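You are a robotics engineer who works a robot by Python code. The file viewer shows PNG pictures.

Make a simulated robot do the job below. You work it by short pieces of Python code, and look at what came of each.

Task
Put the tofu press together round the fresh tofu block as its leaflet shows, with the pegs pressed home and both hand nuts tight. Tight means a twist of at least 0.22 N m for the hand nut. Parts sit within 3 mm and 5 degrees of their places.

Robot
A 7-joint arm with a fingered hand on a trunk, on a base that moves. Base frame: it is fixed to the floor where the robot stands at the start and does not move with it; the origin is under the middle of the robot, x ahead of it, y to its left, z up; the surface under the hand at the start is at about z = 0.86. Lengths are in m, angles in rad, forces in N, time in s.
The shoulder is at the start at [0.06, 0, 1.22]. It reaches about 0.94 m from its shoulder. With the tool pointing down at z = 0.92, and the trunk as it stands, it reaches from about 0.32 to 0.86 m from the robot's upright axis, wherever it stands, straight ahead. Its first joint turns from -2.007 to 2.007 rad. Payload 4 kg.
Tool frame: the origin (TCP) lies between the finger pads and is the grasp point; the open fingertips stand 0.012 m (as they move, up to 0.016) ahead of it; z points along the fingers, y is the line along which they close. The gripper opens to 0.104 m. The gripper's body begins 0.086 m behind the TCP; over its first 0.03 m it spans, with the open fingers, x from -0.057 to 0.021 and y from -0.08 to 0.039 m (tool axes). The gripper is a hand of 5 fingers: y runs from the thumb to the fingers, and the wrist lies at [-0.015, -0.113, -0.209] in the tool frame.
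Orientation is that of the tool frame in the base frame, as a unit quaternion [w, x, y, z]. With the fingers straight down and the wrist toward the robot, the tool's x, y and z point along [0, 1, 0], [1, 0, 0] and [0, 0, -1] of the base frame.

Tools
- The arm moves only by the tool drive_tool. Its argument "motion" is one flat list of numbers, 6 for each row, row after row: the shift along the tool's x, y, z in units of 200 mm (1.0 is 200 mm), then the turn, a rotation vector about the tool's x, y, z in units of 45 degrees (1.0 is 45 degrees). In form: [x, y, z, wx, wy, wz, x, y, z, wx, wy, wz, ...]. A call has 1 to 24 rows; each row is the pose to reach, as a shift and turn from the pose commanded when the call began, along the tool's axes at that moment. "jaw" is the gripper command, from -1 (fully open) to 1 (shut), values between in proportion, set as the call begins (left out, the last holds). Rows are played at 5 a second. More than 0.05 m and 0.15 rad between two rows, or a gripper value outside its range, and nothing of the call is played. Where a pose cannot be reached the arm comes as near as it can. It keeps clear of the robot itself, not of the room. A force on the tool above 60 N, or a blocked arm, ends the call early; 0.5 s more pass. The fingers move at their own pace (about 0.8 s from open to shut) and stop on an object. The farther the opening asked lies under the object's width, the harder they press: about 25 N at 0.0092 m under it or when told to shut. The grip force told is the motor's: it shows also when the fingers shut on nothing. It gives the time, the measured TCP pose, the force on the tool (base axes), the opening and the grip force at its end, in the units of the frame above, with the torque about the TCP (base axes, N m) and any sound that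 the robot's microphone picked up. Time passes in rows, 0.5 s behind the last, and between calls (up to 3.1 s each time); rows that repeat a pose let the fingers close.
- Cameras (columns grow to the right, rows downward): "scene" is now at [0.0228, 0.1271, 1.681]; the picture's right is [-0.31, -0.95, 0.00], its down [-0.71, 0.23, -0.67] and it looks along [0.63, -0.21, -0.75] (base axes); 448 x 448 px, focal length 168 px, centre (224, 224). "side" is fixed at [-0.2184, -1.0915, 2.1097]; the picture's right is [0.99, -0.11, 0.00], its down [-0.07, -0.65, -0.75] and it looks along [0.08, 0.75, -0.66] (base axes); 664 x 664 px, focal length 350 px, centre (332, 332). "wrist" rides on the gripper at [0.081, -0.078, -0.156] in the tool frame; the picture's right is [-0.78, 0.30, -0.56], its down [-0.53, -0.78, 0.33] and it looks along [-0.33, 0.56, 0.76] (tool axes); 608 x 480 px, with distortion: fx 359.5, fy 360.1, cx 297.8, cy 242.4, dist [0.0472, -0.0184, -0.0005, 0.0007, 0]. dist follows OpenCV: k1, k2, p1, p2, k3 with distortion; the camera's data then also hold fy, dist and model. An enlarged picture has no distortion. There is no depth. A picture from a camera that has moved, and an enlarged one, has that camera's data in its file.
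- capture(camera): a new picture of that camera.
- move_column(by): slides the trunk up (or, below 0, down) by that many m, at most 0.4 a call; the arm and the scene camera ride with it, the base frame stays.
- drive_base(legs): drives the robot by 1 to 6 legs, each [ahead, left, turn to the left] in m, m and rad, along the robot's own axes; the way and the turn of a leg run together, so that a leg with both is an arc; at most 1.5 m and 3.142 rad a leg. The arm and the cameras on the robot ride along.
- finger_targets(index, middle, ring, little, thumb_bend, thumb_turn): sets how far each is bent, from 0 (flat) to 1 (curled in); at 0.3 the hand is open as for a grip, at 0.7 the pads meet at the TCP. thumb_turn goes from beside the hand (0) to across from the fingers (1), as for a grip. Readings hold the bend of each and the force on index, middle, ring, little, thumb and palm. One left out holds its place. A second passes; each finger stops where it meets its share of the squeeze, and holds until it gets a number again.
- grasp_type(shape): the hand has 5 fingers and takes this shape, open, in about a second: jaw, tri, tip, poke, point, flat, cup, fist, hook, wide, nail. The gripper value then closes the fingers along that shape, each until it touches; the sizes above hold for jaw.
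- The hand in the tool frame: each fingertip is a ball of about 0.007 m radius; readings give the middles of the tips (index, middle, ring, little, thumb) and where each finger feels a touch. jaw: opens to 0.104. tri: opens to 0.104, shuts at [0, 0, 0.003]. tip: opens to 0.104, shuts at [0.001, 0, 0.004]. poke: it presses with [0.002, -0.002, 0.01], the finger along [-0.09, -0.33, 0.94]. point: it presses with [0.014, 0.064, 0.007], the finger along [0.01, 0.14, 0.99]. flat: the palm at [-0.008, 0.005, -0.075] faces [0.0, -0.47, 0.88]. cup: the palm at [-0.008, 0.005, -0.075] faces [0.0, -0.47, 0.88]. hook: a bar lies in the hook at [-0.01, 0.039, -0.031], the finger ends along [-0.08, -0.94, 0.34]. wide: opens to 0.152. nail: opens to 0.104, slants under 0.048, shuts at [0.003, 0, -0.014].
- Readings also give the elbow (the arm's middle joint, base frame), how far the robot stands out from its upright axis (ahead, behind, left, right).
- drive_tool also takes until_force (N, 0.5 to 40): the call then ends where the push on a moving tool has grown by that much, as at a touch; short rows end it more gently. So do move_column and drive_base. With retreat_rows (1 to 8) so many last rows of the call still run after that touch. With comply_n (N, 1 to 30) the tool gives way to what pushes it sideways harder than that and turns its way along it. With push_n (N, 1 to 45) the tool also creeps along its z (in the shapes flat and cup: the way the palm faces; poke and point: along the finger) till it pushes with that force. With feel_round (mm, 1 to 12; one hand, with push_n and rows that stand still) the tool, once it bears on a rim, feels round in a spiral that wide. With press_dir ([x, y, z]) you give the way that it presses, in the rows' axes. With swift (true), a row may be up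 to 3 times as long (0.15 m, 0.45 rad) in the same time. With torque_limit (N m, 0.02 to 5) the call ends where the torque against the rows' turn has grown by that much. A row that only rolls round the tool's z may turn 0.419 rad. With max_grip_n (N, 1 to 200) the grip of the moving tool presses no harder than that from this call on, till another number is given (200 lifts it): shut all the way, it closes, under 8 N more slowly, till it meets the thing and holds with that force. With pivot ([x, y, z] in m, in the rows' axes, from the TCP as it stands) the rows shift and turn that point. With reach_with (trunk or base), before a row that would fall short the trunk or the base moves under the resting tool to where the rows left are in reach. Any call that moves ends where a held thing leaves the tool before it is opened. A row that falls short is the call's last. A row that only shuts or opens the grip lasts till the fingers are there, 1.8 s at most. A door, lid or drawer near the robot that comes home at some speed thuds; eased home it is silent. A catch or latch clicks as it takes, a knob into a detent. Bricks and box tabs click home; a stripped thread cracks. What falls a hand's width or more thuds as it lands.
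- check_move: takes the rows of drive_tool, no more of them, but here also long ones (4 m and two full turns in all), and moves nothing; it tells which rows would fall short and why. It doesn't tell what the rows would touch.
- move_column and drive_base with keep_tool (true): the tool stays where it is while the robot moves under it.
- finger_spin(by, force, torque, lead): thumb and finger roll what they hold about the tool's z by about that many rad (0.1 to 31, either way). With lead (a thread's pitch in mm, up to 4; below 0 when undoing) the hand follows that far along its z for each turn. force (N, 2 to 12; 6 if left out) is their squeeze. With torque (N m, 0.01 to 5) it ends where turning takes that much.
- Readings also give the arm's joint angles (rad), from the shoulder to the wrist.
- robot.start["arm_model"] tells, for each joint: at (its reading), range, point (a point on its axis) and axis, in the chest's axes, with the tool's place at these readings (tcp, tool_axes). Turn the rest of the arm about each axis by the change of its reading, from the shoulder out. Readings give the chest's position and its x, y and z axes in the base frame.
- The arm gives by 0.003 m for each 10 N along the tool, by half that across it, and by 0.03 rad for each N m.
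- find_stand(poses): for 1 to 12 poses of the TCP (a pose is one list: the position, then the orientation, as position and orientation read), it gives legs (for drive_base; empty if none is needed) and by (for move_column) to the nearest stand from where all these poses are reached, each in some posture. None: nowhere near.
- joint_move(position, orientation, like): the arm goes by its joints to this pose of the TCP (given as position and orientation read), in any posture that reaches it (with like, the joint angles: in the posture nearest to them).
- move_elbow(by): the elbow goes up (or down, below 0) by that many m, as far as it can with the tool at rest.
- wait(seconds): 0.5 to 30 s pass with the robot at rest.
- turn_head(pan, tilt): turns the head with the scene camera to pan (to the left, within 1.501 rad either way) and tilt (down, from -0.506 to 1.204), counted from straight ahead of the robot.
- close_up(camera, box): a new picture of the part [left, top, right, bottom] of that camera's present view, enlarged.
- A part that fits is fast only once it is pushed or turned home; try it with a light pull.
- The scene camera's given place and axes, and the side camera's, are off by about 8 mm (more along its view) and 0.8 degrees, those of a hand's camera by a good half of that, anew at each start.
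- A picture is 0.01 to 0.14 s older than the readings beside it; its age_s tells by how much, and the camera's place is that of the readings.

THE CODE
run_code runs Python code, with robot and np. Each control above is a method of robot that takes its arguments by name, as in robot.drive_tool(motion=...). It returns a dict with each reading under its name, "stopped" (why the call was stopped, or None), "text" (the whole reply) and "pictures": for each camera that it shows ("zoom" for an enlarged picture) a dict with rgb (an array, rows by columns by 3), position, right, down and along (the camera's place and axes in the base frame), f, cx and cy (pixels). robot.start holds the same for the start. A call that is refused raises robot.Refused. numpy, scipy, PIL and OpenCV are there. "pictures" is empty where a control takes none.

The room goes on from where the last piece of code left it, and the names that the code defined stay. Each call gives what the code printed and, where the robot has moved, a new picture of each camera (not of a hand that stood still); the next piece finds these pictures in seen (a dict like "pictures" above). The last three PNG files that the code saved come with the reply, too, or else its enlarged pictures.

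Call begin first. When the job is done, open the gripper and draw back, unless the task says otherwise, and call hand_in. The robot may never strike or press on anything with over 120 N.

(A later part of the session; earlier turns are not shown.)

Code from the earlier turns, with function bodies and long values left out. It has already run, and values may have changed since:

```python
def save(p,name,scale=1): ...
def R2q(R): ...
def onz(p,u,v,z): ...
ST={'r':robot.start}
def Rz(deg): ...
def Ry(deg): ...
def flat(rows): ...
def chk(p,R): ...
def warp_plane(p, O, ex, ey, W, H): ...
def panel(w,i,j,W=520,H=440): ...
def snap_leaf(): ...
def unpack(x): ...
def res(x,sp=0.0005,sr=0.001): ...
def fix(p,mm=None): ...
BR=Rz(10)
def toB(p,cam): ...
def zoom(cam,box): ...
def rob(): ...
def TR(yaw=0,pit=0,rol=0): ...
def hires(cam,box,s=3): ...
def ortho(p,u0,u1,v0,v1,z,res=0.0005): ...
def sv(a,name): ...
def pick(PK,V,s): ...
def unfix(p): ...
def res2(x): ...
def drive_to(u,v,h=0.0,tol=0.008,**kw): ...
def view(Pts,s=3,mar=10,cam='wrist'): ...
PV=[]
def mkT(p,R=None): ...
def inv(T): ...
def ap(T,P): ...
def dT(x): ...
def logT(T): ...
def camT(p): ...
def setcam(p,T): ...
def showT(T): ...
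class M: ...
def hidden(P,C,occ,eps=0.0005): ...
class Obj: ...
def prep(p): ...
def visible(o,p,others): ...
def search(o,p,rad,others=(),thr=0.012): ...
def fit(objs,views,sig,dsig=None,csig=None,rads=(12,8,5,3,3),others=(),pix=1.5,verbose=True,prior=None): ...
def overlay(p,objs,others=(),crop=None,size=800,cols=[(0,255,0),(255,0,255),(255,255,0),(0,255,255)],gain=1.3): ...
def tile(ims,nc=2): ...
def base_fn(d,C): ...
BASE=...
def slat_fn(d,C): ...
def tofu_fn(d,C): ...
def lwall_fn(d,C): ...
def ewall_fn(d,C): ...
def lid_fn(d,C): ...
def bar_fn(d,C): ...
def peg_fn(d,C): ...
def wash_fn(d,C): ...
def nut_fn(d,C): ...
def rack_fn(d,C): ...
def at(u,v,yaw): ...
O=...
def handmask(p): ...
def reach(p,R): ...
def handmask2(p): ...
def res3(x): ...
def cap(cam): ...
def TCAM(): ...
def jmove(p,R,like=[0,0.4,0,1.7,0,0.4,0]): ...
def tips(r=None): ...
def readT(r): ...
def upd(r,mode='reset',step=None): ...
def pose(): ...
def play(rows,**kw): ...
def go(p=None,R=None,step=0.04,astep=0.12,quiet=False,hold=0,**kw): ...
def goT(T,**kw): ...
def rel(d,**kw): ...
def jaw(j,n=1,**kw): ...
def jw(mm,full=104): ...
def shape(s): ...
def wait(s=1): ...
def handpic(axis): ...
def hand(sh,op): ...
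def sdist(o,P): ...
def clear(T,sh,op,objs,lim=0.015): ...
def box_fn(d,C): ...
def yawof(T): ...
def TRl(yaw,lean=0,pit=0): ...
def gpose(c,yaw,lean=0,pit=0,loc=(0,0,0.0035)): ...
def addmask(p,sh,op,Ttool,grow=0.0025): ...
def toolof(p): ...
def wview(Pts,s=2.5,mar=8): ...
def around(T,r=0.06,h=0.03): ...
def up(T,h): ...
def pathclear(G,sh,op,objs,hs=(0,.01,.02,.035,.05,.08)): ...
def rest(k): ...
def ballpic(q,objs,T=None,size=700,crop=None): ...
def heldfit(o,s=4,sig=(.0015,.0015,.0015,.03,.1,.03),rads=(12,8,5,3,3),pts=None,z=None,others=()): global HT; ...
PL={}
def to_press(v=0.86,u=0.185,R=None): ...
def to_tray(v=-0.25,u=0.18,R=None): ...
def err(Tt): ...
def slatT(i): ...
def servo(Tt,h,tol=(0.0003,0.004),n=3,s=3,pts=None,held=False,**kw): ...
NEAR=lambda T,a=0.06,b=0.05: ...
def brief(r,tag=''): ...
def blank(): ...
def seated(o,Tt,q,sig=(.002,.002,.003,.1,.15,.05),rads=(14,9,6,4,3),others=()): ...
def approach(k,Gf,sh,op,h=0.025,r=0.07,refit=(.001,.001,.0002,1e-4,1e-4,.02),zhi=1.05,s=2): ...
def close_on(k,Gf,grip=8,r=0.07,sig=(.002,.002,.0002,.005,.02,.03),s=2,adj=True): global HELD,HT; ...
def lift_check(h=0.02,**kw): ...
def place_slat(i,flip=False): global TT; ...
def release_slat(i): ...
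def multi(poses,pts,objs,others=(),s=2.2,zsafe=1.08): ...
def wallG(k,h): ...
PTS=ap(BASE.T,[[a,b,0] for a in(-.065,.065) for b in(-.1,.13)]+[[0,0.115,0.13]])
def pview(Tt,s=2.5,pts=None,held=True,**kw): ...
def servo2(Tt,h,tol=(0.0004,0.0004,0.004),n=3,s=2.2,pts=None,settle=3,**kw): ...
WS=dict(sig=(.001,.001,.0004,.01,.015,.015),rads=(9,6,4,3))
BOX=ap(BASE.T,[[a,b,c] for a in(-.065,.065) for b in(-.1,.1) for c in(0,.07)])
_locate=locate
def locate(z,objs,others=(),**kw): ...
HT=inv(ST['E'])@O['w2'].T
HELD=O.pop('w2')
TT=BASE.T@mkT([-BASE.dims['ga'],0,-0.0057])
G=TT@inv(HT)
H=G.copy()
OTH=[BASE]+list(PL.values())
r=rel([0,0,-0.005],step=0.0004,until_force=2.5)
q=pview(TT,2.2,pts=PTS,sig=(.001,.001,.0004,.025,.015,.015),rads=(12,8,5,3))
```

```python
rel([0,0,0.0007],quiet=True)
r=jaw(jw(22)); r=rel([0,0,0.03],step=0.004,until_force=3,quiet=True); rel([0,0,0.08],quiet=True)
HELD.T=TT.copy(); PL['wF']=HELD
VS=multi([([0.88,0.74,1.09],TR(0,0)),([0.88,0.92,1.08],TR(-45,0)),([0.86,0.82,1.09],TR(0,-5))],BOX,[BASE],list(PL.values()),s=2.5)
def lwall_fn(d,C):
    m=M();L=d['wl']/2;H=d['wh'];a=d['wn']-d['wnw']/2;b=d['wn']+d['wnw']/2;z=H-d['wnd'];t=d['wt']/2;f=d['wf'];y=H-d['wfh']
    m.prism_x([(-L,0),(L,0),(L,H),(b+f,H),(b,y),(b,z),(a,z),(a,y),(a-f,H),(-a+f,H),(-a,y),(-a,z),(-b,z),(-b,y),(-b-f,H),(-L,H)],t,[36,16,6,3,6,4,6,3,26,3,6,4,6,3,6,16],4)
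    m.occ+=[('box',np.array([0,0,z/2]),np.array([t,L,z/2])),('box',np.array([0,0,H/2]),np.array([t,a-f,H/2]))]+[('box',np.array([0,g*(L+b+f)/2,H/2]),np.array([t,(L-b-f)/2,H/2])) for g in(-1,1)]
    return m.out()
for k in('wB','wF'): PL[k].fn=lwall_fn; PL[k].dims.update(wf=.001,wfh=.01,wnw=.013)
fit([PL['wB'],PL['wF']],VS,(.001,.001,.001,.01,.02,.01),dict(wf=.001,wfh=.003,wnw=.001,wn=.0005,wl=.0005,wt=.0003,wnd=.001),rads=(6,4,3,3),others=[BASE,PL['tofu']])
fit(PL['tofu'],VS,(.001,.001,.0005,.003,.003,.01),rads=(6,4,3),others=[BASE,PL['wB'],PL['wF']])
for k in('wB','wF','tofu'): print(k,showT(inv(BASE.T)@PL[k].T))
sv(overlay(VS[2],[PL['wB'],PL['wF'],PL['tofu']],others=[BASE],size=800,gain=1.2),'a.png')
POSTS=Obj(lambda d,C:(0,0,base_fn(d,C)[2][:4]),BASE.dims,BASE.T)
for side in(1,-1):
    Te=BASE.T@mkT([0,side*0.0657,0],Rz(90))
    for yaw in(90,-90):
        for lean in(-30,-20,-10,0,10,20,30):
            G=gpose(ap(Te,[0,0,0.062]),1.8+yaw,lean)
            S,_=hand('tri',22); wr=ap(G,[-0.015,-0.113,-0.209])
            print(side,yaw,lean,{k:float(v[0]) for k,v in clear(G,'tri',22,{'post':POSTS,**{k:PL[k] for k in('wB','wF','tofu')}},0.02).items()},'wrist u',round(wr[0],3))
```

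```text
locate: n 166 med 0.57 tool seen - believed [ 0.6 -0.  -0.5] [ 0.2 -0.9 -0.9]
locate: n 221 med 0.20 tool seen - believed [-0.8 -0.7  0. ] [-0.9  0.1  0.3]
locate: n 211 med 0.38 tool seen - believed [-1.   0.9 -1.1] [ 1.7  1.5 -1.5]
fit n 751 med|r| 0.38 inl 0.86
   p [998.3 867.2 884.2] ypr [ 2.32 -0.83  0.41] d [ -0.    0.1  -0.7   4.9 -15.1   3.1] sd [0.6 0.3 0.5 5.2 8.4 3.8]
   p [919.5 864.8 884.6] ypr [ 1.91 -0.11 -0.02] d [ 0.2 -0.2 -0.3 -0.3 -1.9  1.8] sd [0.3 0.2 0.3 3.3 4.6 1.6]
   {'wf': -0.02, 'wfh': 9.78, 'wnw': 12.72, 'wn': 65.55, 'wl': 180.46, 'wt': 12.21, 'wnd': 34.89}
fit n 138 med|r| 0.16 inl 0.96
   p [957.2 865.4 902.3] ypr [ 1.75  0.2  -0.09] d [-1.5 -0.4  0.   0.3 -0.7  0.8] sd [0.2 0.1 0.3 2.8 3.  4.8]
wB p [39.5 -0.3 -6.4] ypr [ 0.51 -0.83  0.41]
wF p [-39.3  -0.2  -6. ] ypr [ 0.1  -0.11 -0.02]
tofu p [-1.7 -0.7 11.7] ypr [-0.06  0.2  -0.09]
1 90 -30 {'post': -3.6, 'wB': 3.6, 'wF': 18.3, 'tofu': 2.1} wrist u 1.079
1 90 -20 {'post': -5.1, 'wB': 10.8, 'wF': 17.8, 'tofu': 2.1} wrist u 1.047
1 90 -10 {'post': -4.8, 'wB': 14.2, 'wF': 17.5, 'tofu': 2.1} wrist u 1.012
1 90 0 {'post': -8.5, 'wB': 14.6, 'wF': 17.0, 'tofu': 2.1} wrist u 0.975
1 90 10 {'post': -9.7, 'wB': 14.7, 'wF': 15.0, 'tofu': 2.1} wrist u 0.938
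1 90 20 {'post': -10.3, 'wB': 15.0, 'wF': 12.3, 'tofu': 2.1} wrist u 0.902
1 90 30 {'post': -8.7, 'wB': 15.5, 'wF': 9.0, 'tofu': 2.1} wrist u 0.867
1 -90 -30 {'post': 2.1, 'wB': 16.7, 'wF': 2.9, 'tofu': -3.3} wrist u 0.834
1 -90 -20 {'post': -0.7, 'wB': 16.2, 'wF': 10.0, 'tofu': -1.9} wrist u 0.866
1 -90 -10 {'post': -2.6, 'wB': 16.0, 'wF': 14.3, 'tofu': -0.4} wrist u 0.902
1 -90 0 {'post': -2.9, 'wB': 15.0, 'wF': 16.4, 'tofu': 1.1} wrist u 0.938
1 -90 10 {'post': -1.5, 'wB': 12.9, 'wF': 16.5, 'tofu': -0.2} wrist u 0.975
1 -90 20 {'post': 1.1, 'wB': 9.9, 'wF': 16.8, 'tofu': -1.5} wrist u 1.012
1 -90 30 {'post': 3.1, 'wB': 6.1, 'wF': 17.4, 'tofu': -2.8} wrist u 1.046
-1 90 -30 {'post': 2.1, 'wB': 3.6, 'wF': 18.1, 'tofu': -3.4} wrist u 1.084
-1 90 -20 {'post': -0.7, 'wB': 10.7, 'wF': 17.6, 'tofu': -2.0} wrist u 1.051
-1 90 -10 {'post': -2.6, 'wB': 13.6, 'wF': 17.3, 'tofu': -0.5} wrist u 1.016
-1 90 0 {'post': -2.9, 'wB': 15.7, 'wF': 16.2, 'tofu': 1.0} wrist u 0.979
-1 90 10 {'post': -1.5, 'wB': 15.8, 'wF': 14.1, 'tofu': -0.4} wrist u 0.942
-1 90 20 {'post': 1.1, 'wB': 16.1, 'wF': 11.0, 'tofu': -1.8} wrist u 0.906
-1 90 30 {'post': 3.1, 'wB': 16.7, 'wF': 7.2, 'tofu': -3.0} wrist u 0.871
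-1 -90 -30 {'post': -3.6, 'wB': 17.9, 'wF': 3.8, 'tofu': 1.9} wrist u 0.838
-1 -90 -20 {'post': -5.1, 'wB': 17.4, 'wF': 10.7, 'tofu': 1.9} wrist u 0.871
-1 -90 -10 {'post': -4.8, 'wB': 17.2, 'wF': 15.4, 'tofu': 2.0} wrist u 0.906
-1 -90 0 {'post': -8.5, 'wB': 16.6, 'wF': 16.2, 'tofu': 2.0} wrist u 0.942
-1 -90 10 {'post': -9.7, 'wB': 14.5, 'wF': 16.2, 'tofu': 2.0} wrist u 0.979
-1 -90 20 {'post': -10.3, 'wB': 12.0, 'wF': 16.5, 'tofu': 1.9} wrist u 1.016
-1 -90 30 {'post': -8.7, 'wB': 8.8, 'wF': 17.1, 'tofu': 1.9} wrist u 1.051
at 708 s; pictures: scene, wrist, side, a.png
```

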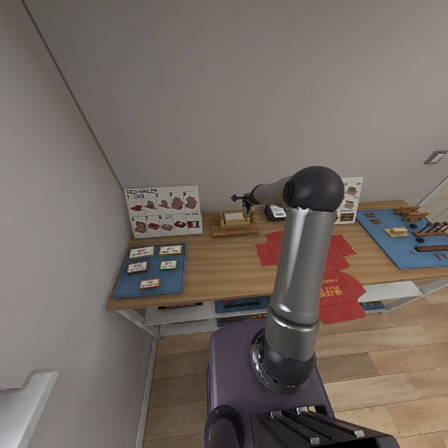

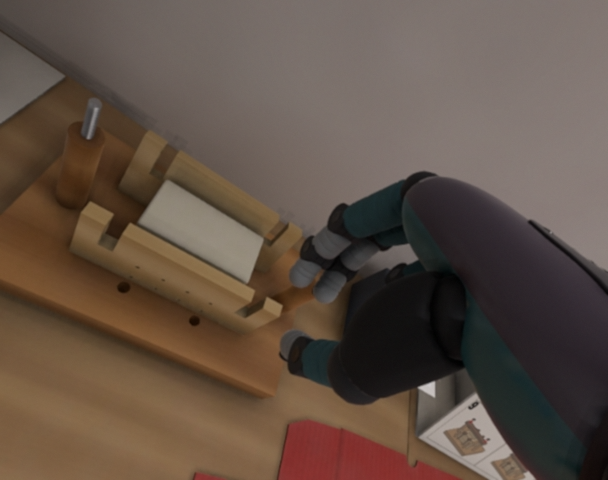

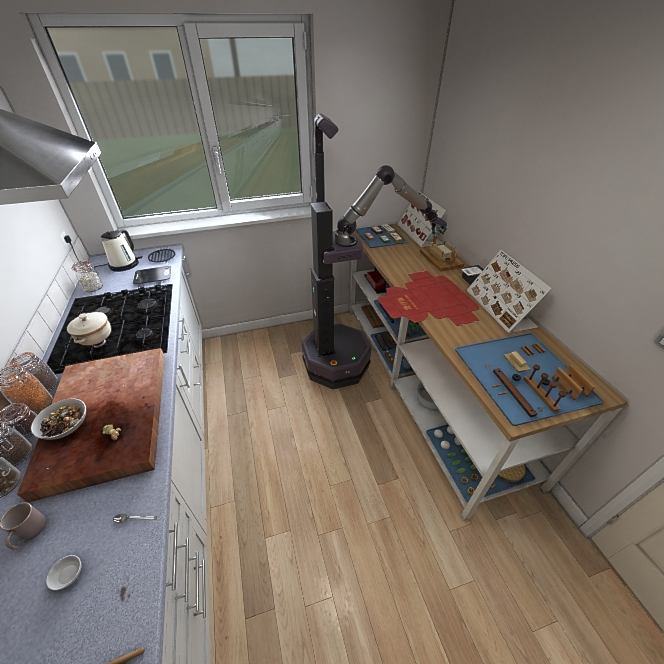

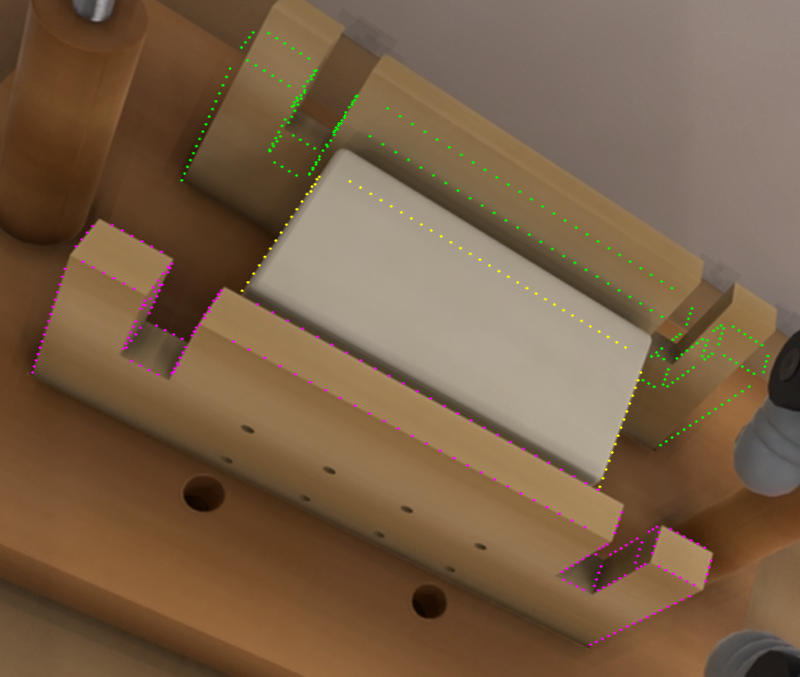

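```python
for k in('wB','wF'): PL[k].dims.update(wf=0.0,wnw=.0128)
best=[]
for tilt in (5,10,15,20):
    o=Obj(lwall_fn,PL['wB'].dims,BASE.T@mkT([BASE.dims['ga']+0.006,0,-0.0057])@mkT([0,0,0],Ry(tilt))@mkT([-0.006,0,0]))
    fit(o,VS,(.003,.002,.002,.02,.1,.05),rads=(20,14,9,6,4,3),others=[BASE,PL['wF']]); best.append(o)
t2=Obj(tofu_fn,PL['tofu'].dims,BASE.T@mkT([0.008,0,0.0116]))
fit(t2,VS,(.005,.002,.001,.01,.05,.05),rads=(20,14,9,6,4,3),others=[BASE,PL['wF']]); print(showT(inv(BASE.T)@t2.T))
print(showT(inv(BASE.T)@best[2].T))
sv(tile([overlay(q,[best[2],t2],others=[BASE,PL['wF']],size=650,gain=1.2,crop=BOX) for q in VS[:2]]),'a.png')
save(zoom('side',[405,225,475,295]),'b.png')
```

```text
fit n 385 med|r| 1.14 inl 0.63
   p [1006.7  867.8  880.5] ypr [1.86 2.12 0.3 ] d [  8.8   0.1  -4.2   5.1 -50.2   1. ] sd [ 0.9  0.3  0.5  5.  17.   3.9]
fit n 642 med|r| 0.29 inl 0.97
   p [997.4 867.4 886.2] ypr [ 1.95 15.03  0.17] d [-1.  -0.1  0.1  2.4 87.8  2.3] sd [0.4 0.1 0.2 2.2 7.2 2.2]
fit n 642 med|r| 0.30 inl 0.97
   p [997.4 867.4 886.2] ypr [ 1.95 15.06  0.17] d [-1.  -0.1 -0.5  2.2  1.1  2.4] sd [0.4 0.1 0.2 2.1 7.2 2.2]
fit n 421 med|r| 1.08 inl 0.60
   p [990.8 867.3 892.4] ypr [ 2.09 25.25  0.35] d [-9.3  0.1  2.4  4.2 91.7  4.3] sd [ 0.8  0.2  0.3  3.4 14.5  5.3]
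fit n 344 med|r| 0.26 inl 0.98
   p [966.6 865.8 902.2] ypr [ 1.85  1.44 -0.02] d [-0.2 -0.7 -0.  -0.3 25.1  0.7] sd [0.2 0.2 0.3 5.5 4.6 3.5]
p [ 7.8 -0.7 11.6] ypr [ 0.04  1.44 -0.02]
p [38.6 -0.1 -4.4] ypr [ 0.14 15.06  0.17]
at 708 s; pictures: a.png, b.png
```

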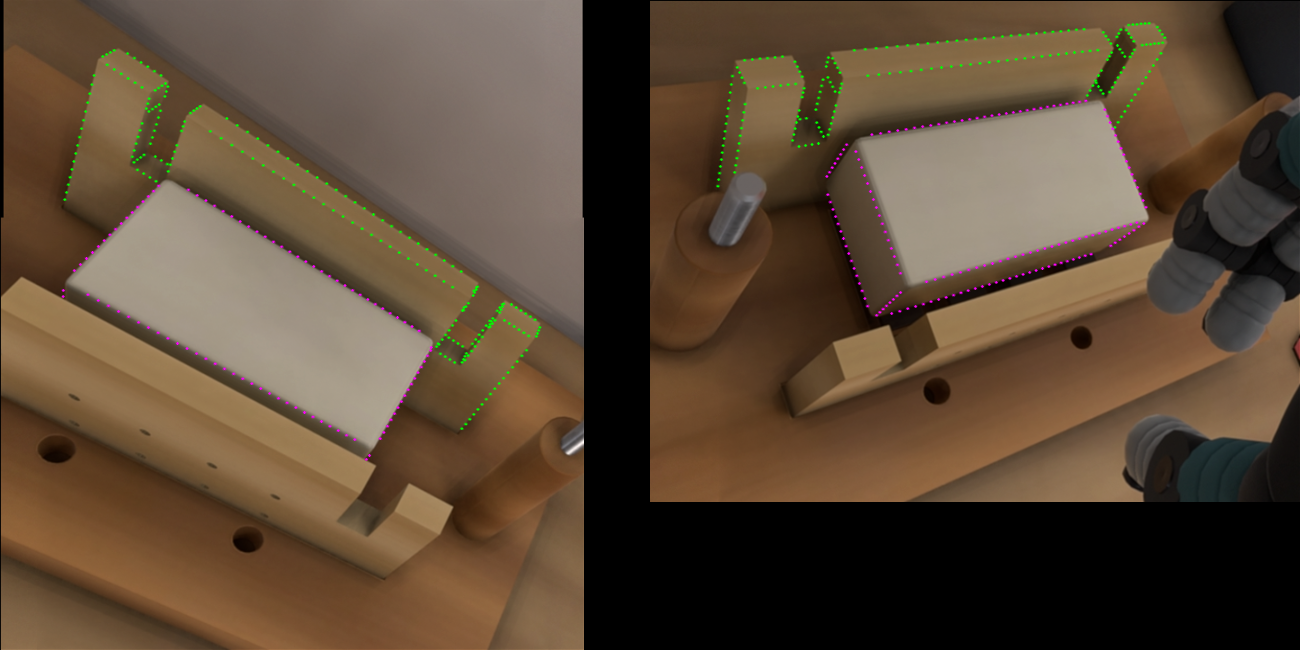

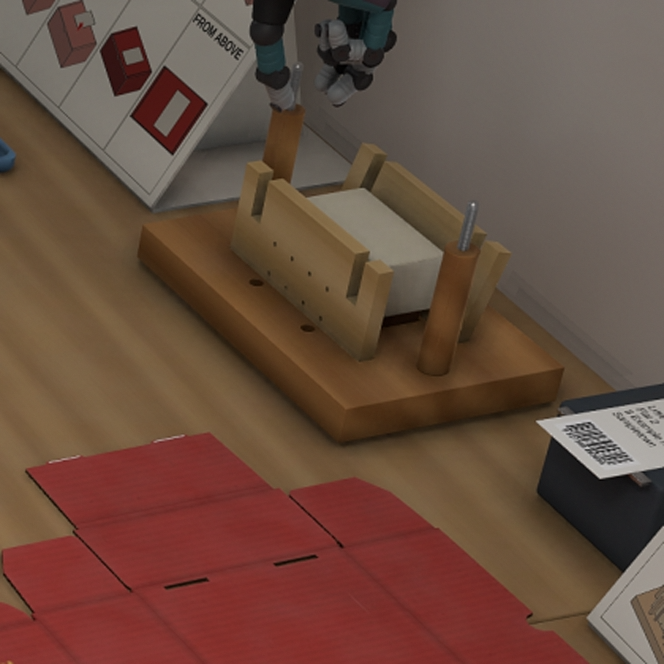

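```python
PL['wB'].T=best[2].T.copy(); PL['tofu'].T=BASE.T@mkT([0.0074,-0.0006,0.0116])
def bp(a,b,z): return ap(BASE.T,[a/1000,b/1000,z/1000])
YB=yawof(BASE.T)
def loc_press(pts=None,s=2.2,refs=('wF',)):
    z=wview(np.vstack([PTS,BOX]) if pts is None else pts,s); return locate(z,[BASE]+[PL[k] for k in refs],others=[o for k,o in PL.items() if k not in refs])[0]
jaw(jw(3))
R0=TR(YB,0)
go(bp(1,-0.5,190),R0,quiet=True); go(bp(1,-0.5,80),step=0.02,until_force=3,hold=1)
q=loc_press(); go(bp(1,-0.5,72),R0,step=0.004,until_force=2,quiet=True)
r=go(bp(1,-0.5,60),step=0.0006,until_force=2.0); r=wait(1); brief(r); print(r.get('touch'))
q=loc_press(); print('TCP in base',showT(inv(BASE.T)@ST['E'])); blank()
```

```text
p [961.8 865.5 973.3] ypr [ 1.9 -0.2  0.1] F [ 0.3  0.7 -0.5] T [0. 0. 0.] op 0.0026 g 0.0 ff [0.0, 0.0, 0.0, 0.1, 0.1, 0.1]
locate: n 406 med 0.34 tool seen - believed [0.9 0.3 1.1] [ 0.5 -0.1  0.5]
 p [958.1 865.2 958.2] ypr [ 1.9 -0.2  0.1] F [-0.8  0.1 -0.1] T [ 0.01 -0.02  0.01] op 0.0048 g 0.0 ff [0.0, 0.0, 0.0, 0.1, 0.0, 0.0]
    >> stopped in row 13: the force on the tool changed by as much as was asked
 p [958.1 865.2 958.7] ypr [ 1.9 -0.2  0.1] F [0.1 0.2 0.2] T [ 0.01 -0.01  0.  ] op 0.0021 g 0.0 ff [0.0, 0.0, 0.0, 0.1, 0.3, 0.0]
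[None, None, None, None, [0.0031, -0.0132, 0.0129]]
locate: n 400 med 0.36 tool seen - believed [-0.2  0.9  0.1] [ 0.1  1.2 -0.6]
TCP in base p [-0.2 -0.8 67.3] ypr [ 90.06  -0.15 179.85]
at 722 s; pictures: scene, wrist, side, a.png
```

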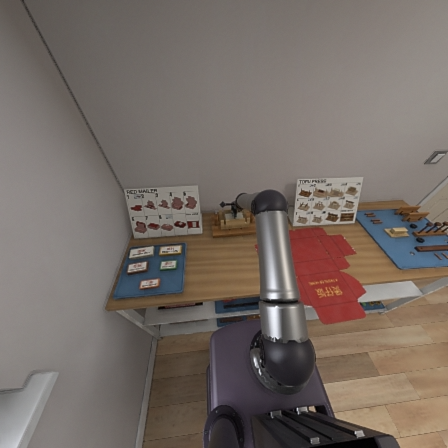

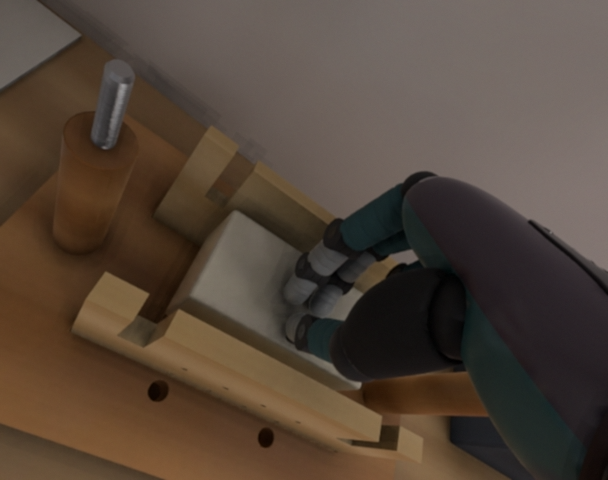

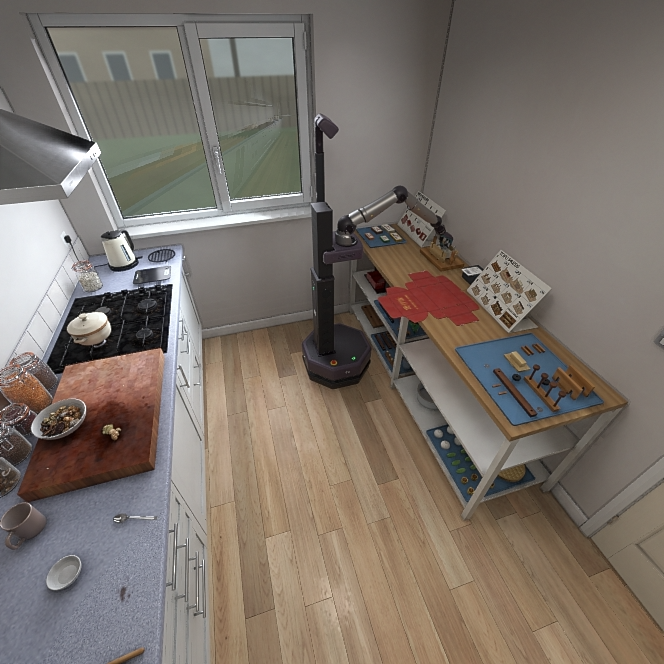

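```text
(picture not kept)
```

```python
BX=BASE.T[:3,:3]
def relb(a,b,z,**kw): return rel(BX@np.array([a,b,z])/1000,**kw)
def tofu_now(q):
    fit(PL['tofu'],[q],(.004,.002,.0002,.002,.002,.03),rads=(20,14,9,6,4,3),others=[BASE,PL['wF'],PL['wB']],verbose=False); print('tofu',showT(inv(BASE.T)@PL['tofu'].T))
tofu_now(q)
r=relb(0,0,-1.3,step=0.0005,hold=3)
if r['mean force'][2]<2.2: r=relb(0,0,-0.7,step=0.0005,hold=3)
r=relb(-4,0,0,step=0.0005,hold=3); print(r['touch'])
q=loc_press(); tofu_now(q)
sv(overlay(q,[PL['wB'],PL['tofu'],PL['wF']],others=[BASE],size=700,gain=1.2),'a.png')
```

```text
tofu p [ 9.2 -1.6 11.6] ypr [0.04 0.   0.01]
 p [958.3 865.6 958.1] ypr [ 1.9 -0.2  0.1] F [-0.4 -0.1  1.6] T [-0.01  0.04  0.01] op 0.0037 g 0.0 ff [0.0, 0.0, 0.0, 0.0, 2.3, 0.1]
 p [958.9 866.3 959. ] ypr [ 1.9 -0.3  0.1] F [ 0.2 -0.3  3.6] T [ 0.07  0.02 -0.01] op 0.0033 g 0.1 ff [0.0, 0.0, 0.0, 0.1, 4.2, 0.0]
 p [954.2 865.8 959. ] ypr [ 1.9 -0.3  0.1] F [1.2 0.5 3.3] T [-0.03  0.02  0.  ] op 0.0037 g 0.0 ff [0.0, 0.1, 0.1, 0.0, 3.3, 0.0]
[None, None, None, None, [0.0037, -0.013, 0.0119]]
locate: n 412 med 0.37 tool seen - believed [0.7 0.2 1. ] [ 0.3  0.5 -0.3]
tofu p [ 9.  -1.5 11.6] ypr [0.06 0.   0.03]
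at 727 s; pictures: scene, wrist, side, a.png
```

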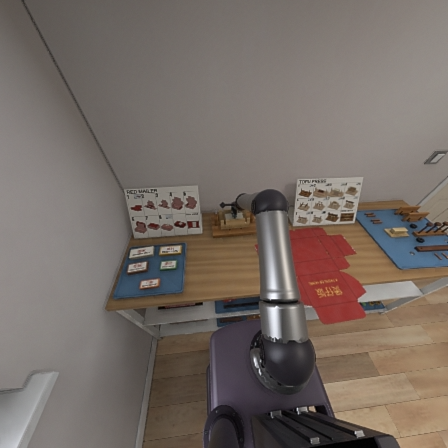

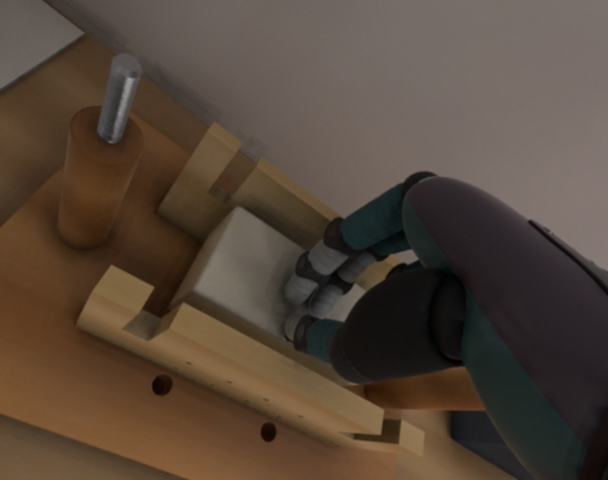

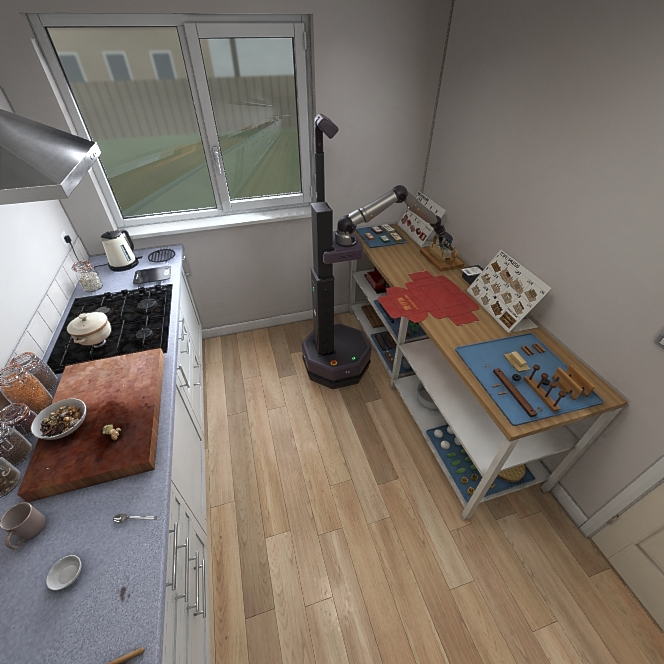

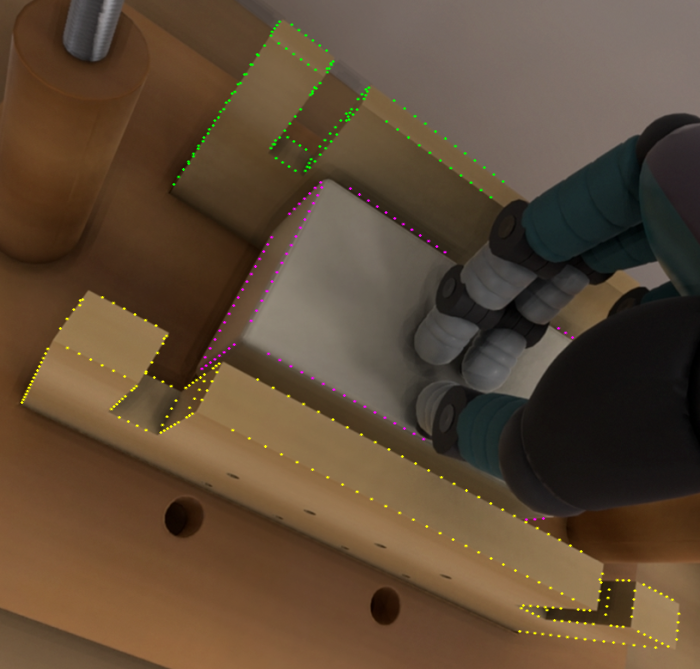

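```python
relb(0,0,30,step=0.004,quiet=True)
jaw(jw(26))
G=mkT(bp(57,0,69),R0); print(reach(G[:3,3],R0), clear(G,'tri',26,{k:PL[k] for k in('wB','tofu')}))
go(bp(57,0,97),R0,step=0.02,quiet=True,hold=1); q=loc_press()
go(bp(57,0,76),R0,step=0.003,until_force=2,quiet=True); q=loc_press()
r=go(bp(57,0,69.3),R0,step=0.001,until_force=2); print(r.get('touch'))
def wall_now(q,k='wB',tilt=None):
    o=PL[k]
    if tilt is not None: o.T=BASE.T@mkT([BASE.dims['ga'],0,-0.0057+0.006*abs(np.sin(np.radians(tilt)))],Ry(tilt))
    fit(o,[q],(.001,.001,.0005,.005,.1,.01),rads=(20,14,9,6,4,3),others=[BASE]+[p for a,p in PL.items() if a!=k]); print(k,showT(inv(BASE.T)@o.T))
r=go(bp(42,0,69.3),R0,step=0.001,until_force=4,hold=2); print(r.get('touch'))
q=loc_press(); wall_now(q,tilt=7); tofu_now(q); print('TCP',showT(inv(BASE.T)@ST['E']))
sv(overlay(q,[PL['wB'],PL['tofu'],PL['wF']],others=[BASE],size=700,gain=1.2),'a.png')
```

```text
True {'wB': (np.float64(5.0), [-9, 20, 4]), 'tofu': (np.float64(5.6), [0, -20, 3])}
locate: n 155 med 0.53 tool seen - believed [-1.2 -1.1 -0.8] [-2.1  0.8  1.3]
locate: n 95 med 0.52 tool seen - believed [ 2.   1.4 -1.4] [ 0.6  0.7 -2.8]
 p [1013.6  868.5  961.8] ypr [ 1.8 -0.1 -0.1] F [ 0.2 -0.5 -0.3] T [0.01 0.01 0.01] op 0.0267 g 0.1 ff [0.0, 0.1, 0.0, 0.0, 0.0, 0.0]
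None
 p [999.4 867.3 961.1] ypr [ 1.8 -0.1 -0.1] F [ 0.3  0.3 -0.2] T [ 0.03 -0.02 -0.02] op 0.0268 g 0.1 ff [0.1, 0.2, 0.1, 0.0, 0.1, 0.0]
None
locate: n 198 med 0.29 tool seen - believed [-0.9 -0.6  0.5] [-0.6 -0.4 -0.5]
fit n 113 med|r| 0.27 inl 0.91
   p [998.3 867.1 885.5] ypr [ 1.78  5.69 -0.04] d [  0.   -0.3  -0.1  -0.7 -22.8  -0.5] sd [0.6 0.2 0.4 3.4 7.8 4.3]
wB p [39.5 -0.3 -5.1] ypr [-0.03  5.69 -0.04]
tofu p [ 6.5 -1.6 11.5] ypr [ 0.16 -0.    0.04]
TCP p [40.9 -0.7 70. ] ypr [ 89.96   0.04 179.97]
at 738 s; pictures: scene, wrist, side, a.png
```

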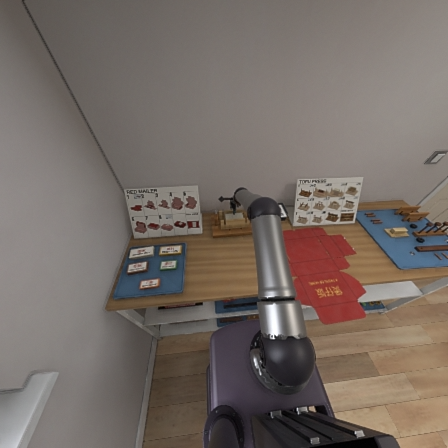

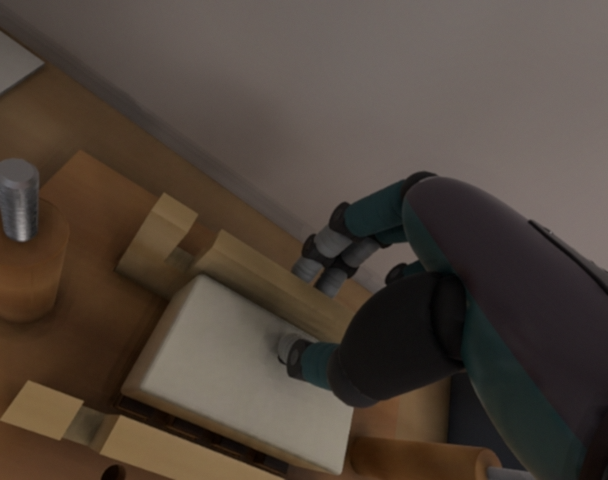

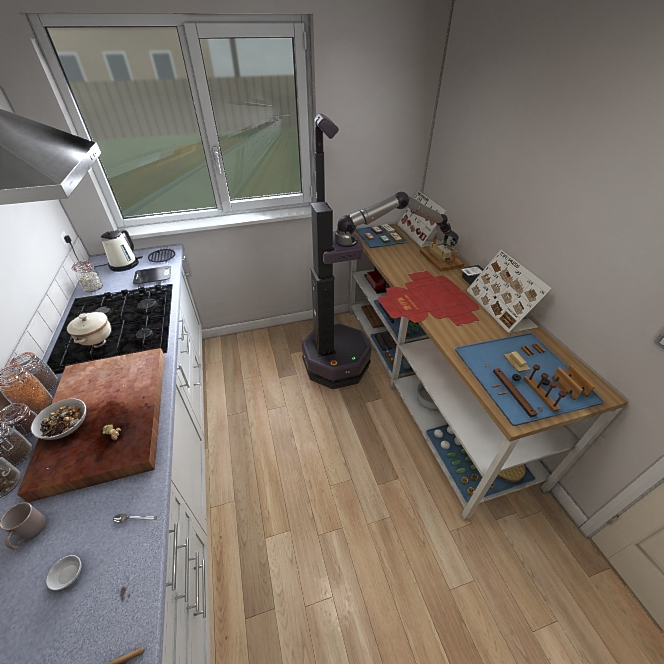

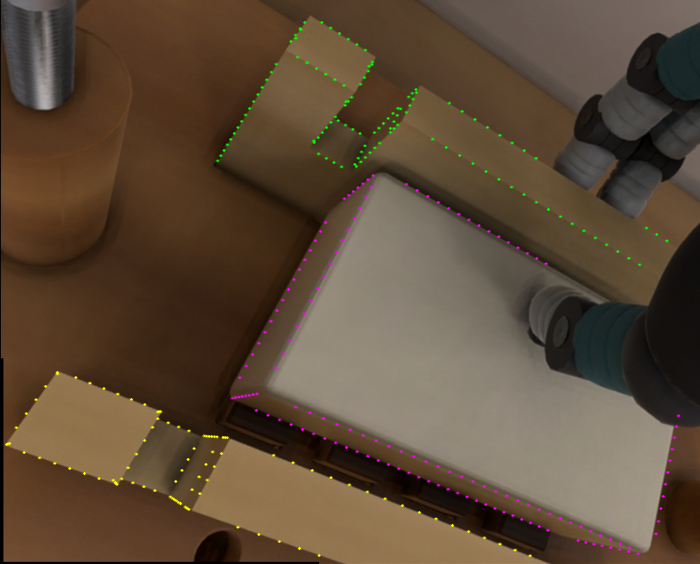

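```python
r=relb(-10.5,0,-0.5,step=0.0007,until_force=4,hold=2); print(r.get('touch'))
q=loc_press(); wall_now(q,tilt=-2.5); tofu_now(q); print('TCP',showT(inv(BASE.T)@ST['E']))
sv(overlay(q,[PL['wB'],PL['tofu'],PL['wF']],others=[BASE],size=700,gain=1.2),'a.png')
```

```text
p [988.1 867.  960.9] ypr [ 1.8 -0.1 -0.1] F [ 0.6 -0.5  0.4] T [-0.01 -0.04 -0.02] op 0.0267 g 0.1 ff [0.4, 0.5, 0.0, 0.0, 0.0, 0.0]
[[0.0095, 0.0133, 0.0041], [-0.0094, 0.0139, 0.004], None, None, None]
locate: n 285 med 0.43 tool seen - believed [0.7 0.6 0.3] [ 0.1  1.1 -0.7]
fit n 113 med|r| 0.28 inl 0.91
   p [998.6 867.1 885.1] ypr [ 1.75 -2.01 -0.03] d [ 0.3 -0.3 -0.  -0.5  8.6 -1. ] sd [0.6 0.2 0.5 3.5 7.7 3.6]
wB p [39.8 -0.3 -5.5] ypr [-0.06 -2.01 -0.03]
tofu p [ 4.  -0.8 11.6] ypr [-0.04  0.    0.04]
TCP p [31.1 -0.  69.8] ypr [  89.92    0.04 -179.97]
at 742 s; pictures: scene, wrist, side, a.png
```

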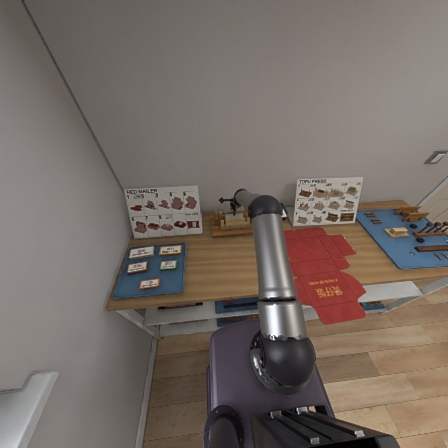

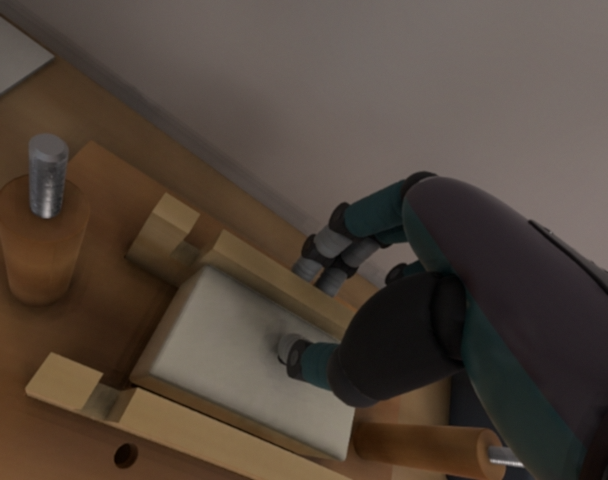

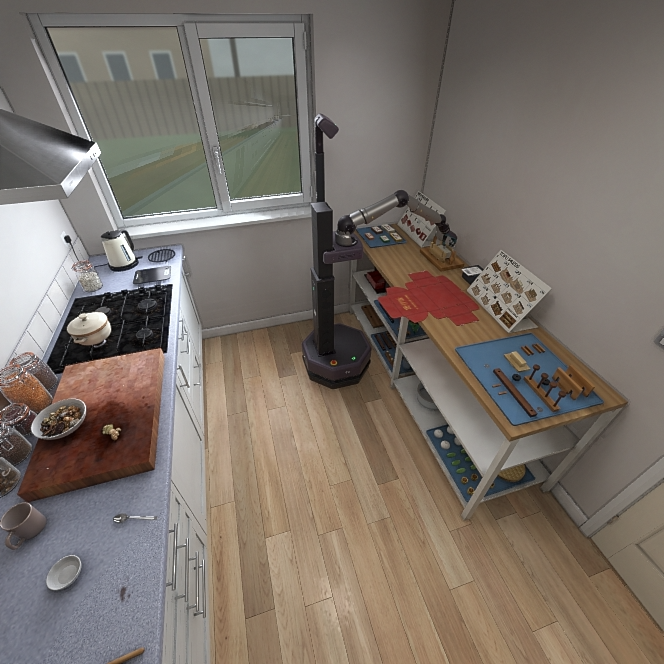

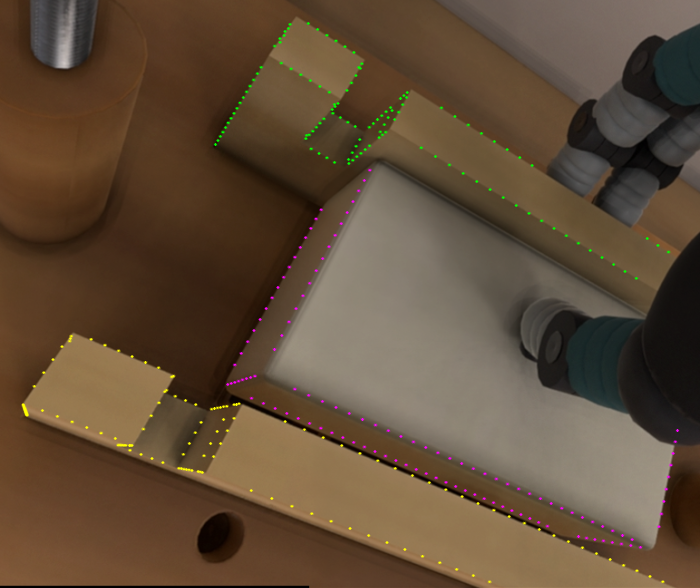

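```python
r=relb(-3.5,0,0,step=0.0005,until_force=4,hold=2)
r=relb(11,0,0.5,step=0.0006,until_force=3,hold=2)
r=relb(0,0,30,step=0.003,until_force=3,quiet=True); rel([0,0,0.08],quiet=True)
PL['wB'].T=BASE.T@mkT([0.0396,-0.0003,-0.0057]); PL['tofu'].T=BASE.T@mkT([0.0003,-0.0006,0.0116])
VS=multi([([0.90,0.76,1.09],TR(0,0)),([0.90,0.92,1.08],TR(-50,0)),([0.93,0.78,1.09],TR(35,5))],BOX,[BASE,PL['wF']],list(PL.values()),s=2.5)
fit([PL['wB'],PL['wF']],VS,(.001,.001,.001,.01,.05,.01),rads=(12,8,5,3,3),others=[BASE,PL['tofu']])
fit(PL['tofu'],VS,(.003,.002,.001,.003,.003,.02),rads=(12,8,5,3),others=[BASE,PL['wB'],PL['wF']])
for k in('wB','wF','tofu'): print(k,showT(inv(BASE.T)@PL[k].T))
sv(tile([overlay(q,[PL['wB'],PL['wF'],PL['tofu']],others=[BASE],size=600,gain=1.2) for q in VS[1:]]),'a.png')
```

```text
p [985.2 867.8 960.7] ypr [ 1.8 -0.1 -0.1] F [0.8 0.3 0.2] T [-0.01  0.02  0.02] op 0.0269 g 0.1 ff [0.5, 0.5, 0.1, 0.0, 0.0, 0.0]
 p [996.2 866.8 961.1] ypr [ 1.8 -0.1 -0.1] F [-0.  -0.3  0.4] T [-0.   -0.01 -0.01] op 0.0267 g 0.1 ff [0.0, 0.0, 0.0, 0.0, 0.0, 0.1]
locate: n 314 med 0.24 tool seen - believed [ 0.5  0.1 -1. ] [ 0.  -0.4  0.7]
locate: n 346 med 0.36 tool seen - believed [-0.3 -0.5  0.1] [ 0.4 -0.3 -1. ]
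locate: n 436 med 0.32 tool seen - believed [0.  0.4 0.2] [-0.3  2.2  0.6]
fit n 1130 med|r| 0.20 inl 0.96
   p [998.8 867.2 884.8] ypr [1.8  0.09 0.05] d [ 0.4  0.  -0.1  0.8  1.5 -0.2] sd [0.3 0.2 0.2 2.7 4.6 1.5]
   p [919.5 864.9 884.7] ypr [ 1.93 -0.13  0.11] d [-0.   0.1  0.1  2.1 -0.5  0.3] sd [0.2 0.2 0.3 3.3 3.7 1.3]
fit n 284 med|r| 0.25 inl 0.96
   p [958.3 865.4 902.2] ypr [1.77 0.05 0.01] d [-0.8 -0.2  0.   0.2  0.8 -0.7] sd [0.1 0.1 0.3 2.7 2.8 3. ]
wB p [40.  -0.3 -5.8] ypr [-0.01  0.09  0.05]
wF p [-39.3  -0.   -5.9] ypr [ 0.12 -0.13  0.11]
tofu p [-0.5 -0.8 11.6] ypr [-0.04  0.05  0.01]
at 760 s; pictures: scene, wrist, side, a.png
```

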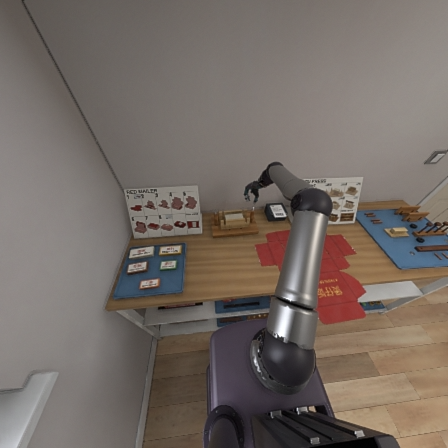

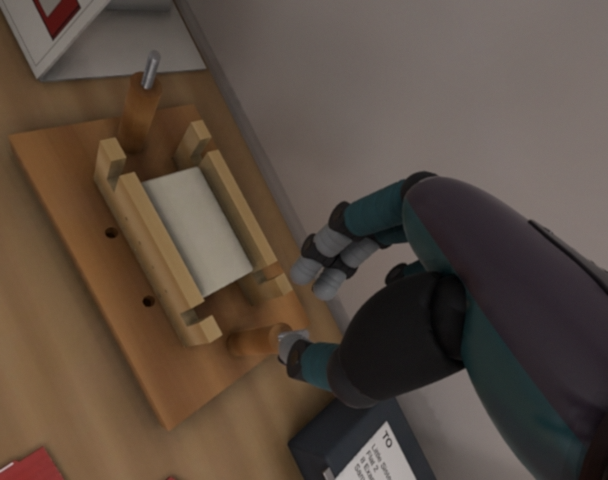

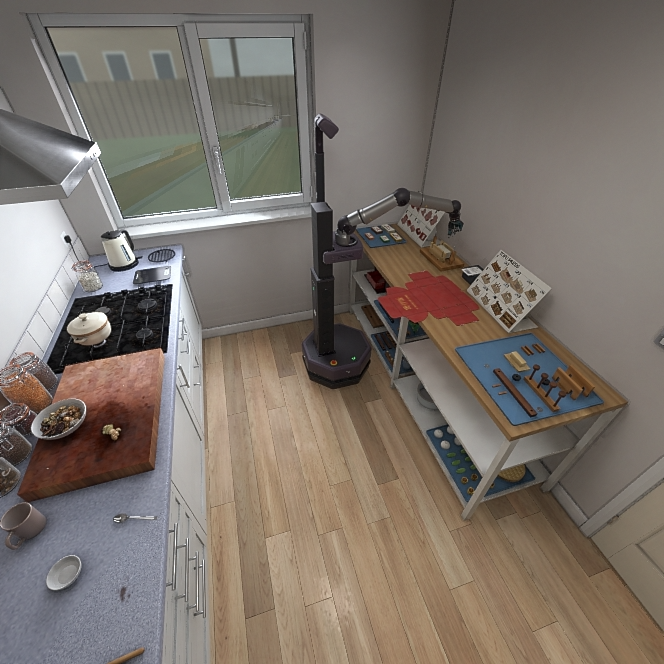

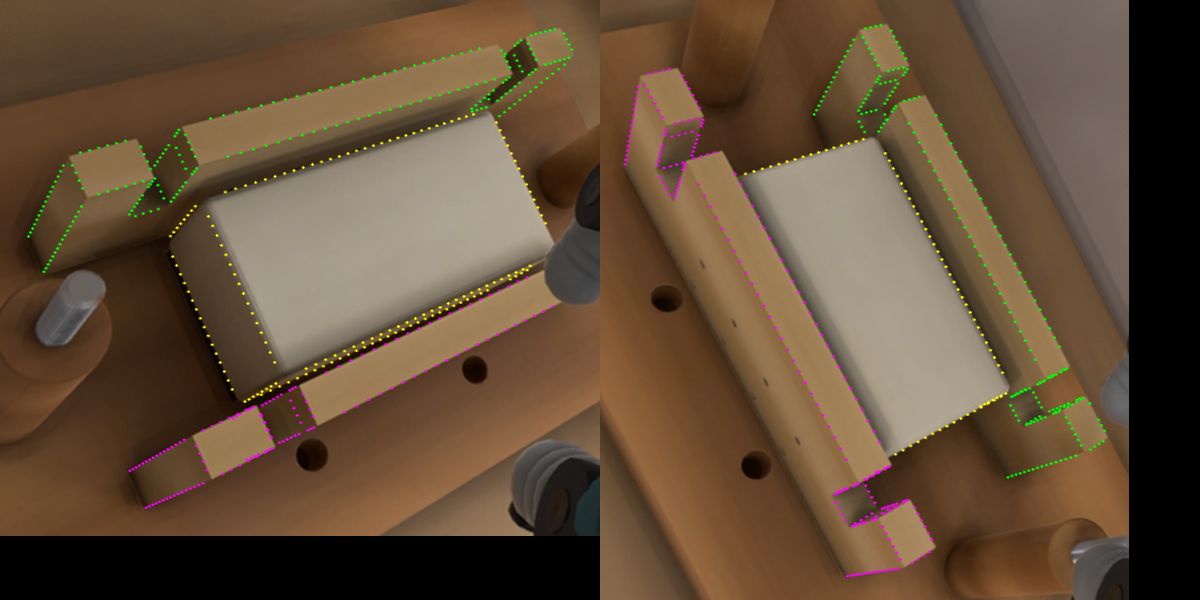

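```python
PL['tofu'].dims['th']=0.0425
for side,yaw,sg in((1,-90,-1),(-1,90,1)):
    for off in(-10,-16,-22):
        for lean in(10,15,22):
            G=gpose(bp(off,side*65.6,63),YB+yaw,sg*lean)
            wr=ap(G,[-0.015,-0.113,-0.209])
            print(side,off,lean,{k:float(v[0]) for k,v in clear(G,'tri',24,{'post':POSTS,**{k:PL[k] for k in('wB','wF','tofu')}},0.015).items()},'wrist',wr.round(3))
for side,yaw,sg in((1,-90,-1),(-1,90,1)):
    Gs=[up(gpose(bp(-16,side*65.6,63),YB+yaw,sg*15),h) for h in(0,0.05,0.12)]
    r=robot.find_stand(poses=[list(map(float,BR@G[:3,3]))+R2q(BR@G[:3,:3]) for G in Gs]); print(r['text'])
print(rob())
```

```text
1 -10 10 {'post': 1.3, 'wF': 4.6, 'tofu': -1.2} wrist [0.892 1.043 1.16 ]
1 -10 15 {'post': 3.1, 'wF': 3.6, 'tofu': -2.0} wrist [0.874 1.042 1.155]
1 -10 22 {'post': 5.6, 'wF': 1.9, 'tofu': -3.0} wrist [0.85  1.041 1.145]
1 -16 10 {'post': 5.4, 'wF': -1.2, 'tofu': -1.2} wrist [0.886 1.043 1.16 ]
1 -16 15 {'post': 7.5, 'wF': -2.3, 'tofu': -2.0} wrist [0.868 1.042 1.155]
1 -16 22 {'post': 9.8, 'wF': -3.5, 'tofu': -3.0} wrist [0.844 1.041 1.145]
1 -22 10 {'post': 10.1, 'wF': -5.7, 'tofu': -1.1} wrist [0.88  1.042 1.16 ]
1 -22 15 {'post': 12.4, 'wF': -6.8, 'tofu': -1.9} wrist [0.862 1.042 1.155]
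1 -22 22 {'post': 14.4, 'wF': -8.2, 'tofu': -3.0} wrist [0.838 1.041 1.145]
-1 -10 10 {'post': 3.6, 'wF': 4.5, 'tofu': -1.0} wrist [0.932 0.687 1.165]
-1 -10 15 {'post': 5.4, 'wF': 3.5, 'tofu': -1.7} wrist [0.914 0.686 1.163]
-1 -10 22 {'post': 6.9, 'wF': 1.6, 'tofu': -2.6} wrist [0.889 0.685 1.156]
-1 -16 10 {'post': 8.1, 'wF': -1.3, 'tofu': -1.0} wrist [0.926 0.686 1.165]
-1 -16 15 {'post': 9.5, 'wF': -2.4, 'tofu': -1.7} wrist [0.908 0.686 1.163]
-1 -16 22 {'post': 11.2, 'wF': -3.6, 'tofu': -2.6} wrist [0.883 0.685 1.156]
-1 -22 10 {'post': 12.8, 'wF': -5.6, 'tofu': -1.0} wrist [0.92  0.686 1.165]
-1 -22 15 {'post': 14.1, 'wF': -6.7, 'tofu': -1.7} wrist [0.902 0.686 1.163]
-1 -22 22 {'wF': -8.1, 'tofu': -2.6} wrist [0.877 0.685 1.156]
legs: [[0.0, 0.15, 0.0]]
by: 0.0
legs: None
by: None
(array([0.1868, 0.8593, 1.2136]), np.float64(0.014285778898447177))
at 760 s; pictures: scene, wrist, side
```

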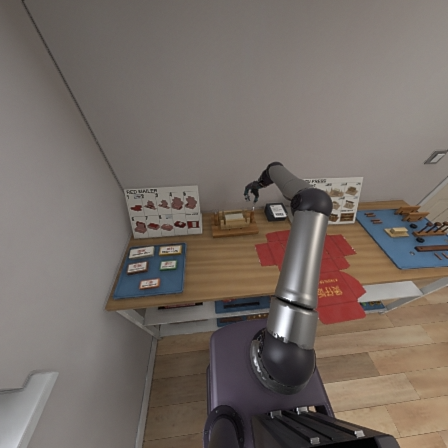

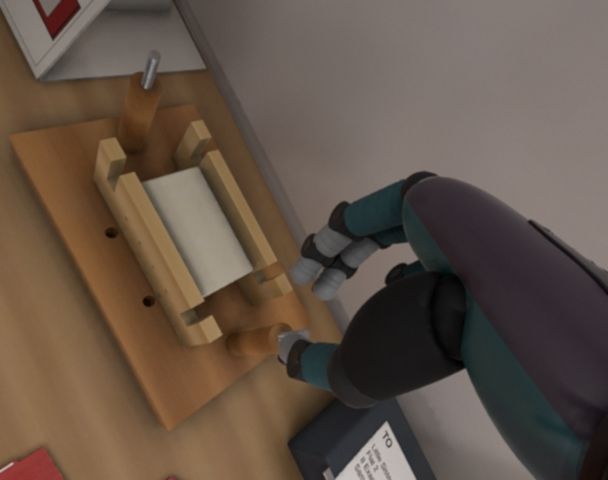

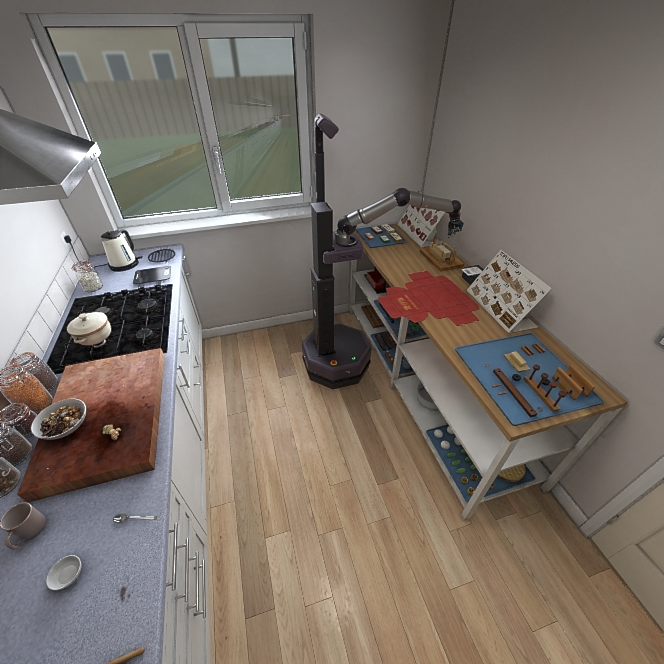

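```python
print('corner',onz(PV[4],140/.7,97/.7,0.866))
s1=zoom('scene',[105,170,215,260]); save(s1,'a.png')
s2_=zoom('side',[385,180,465,260]); save(s2_,'b.png')
```

```text
corner [0.9086 1.0737 0.866 ]
at 760 s; pictures: a.png, b.png
```

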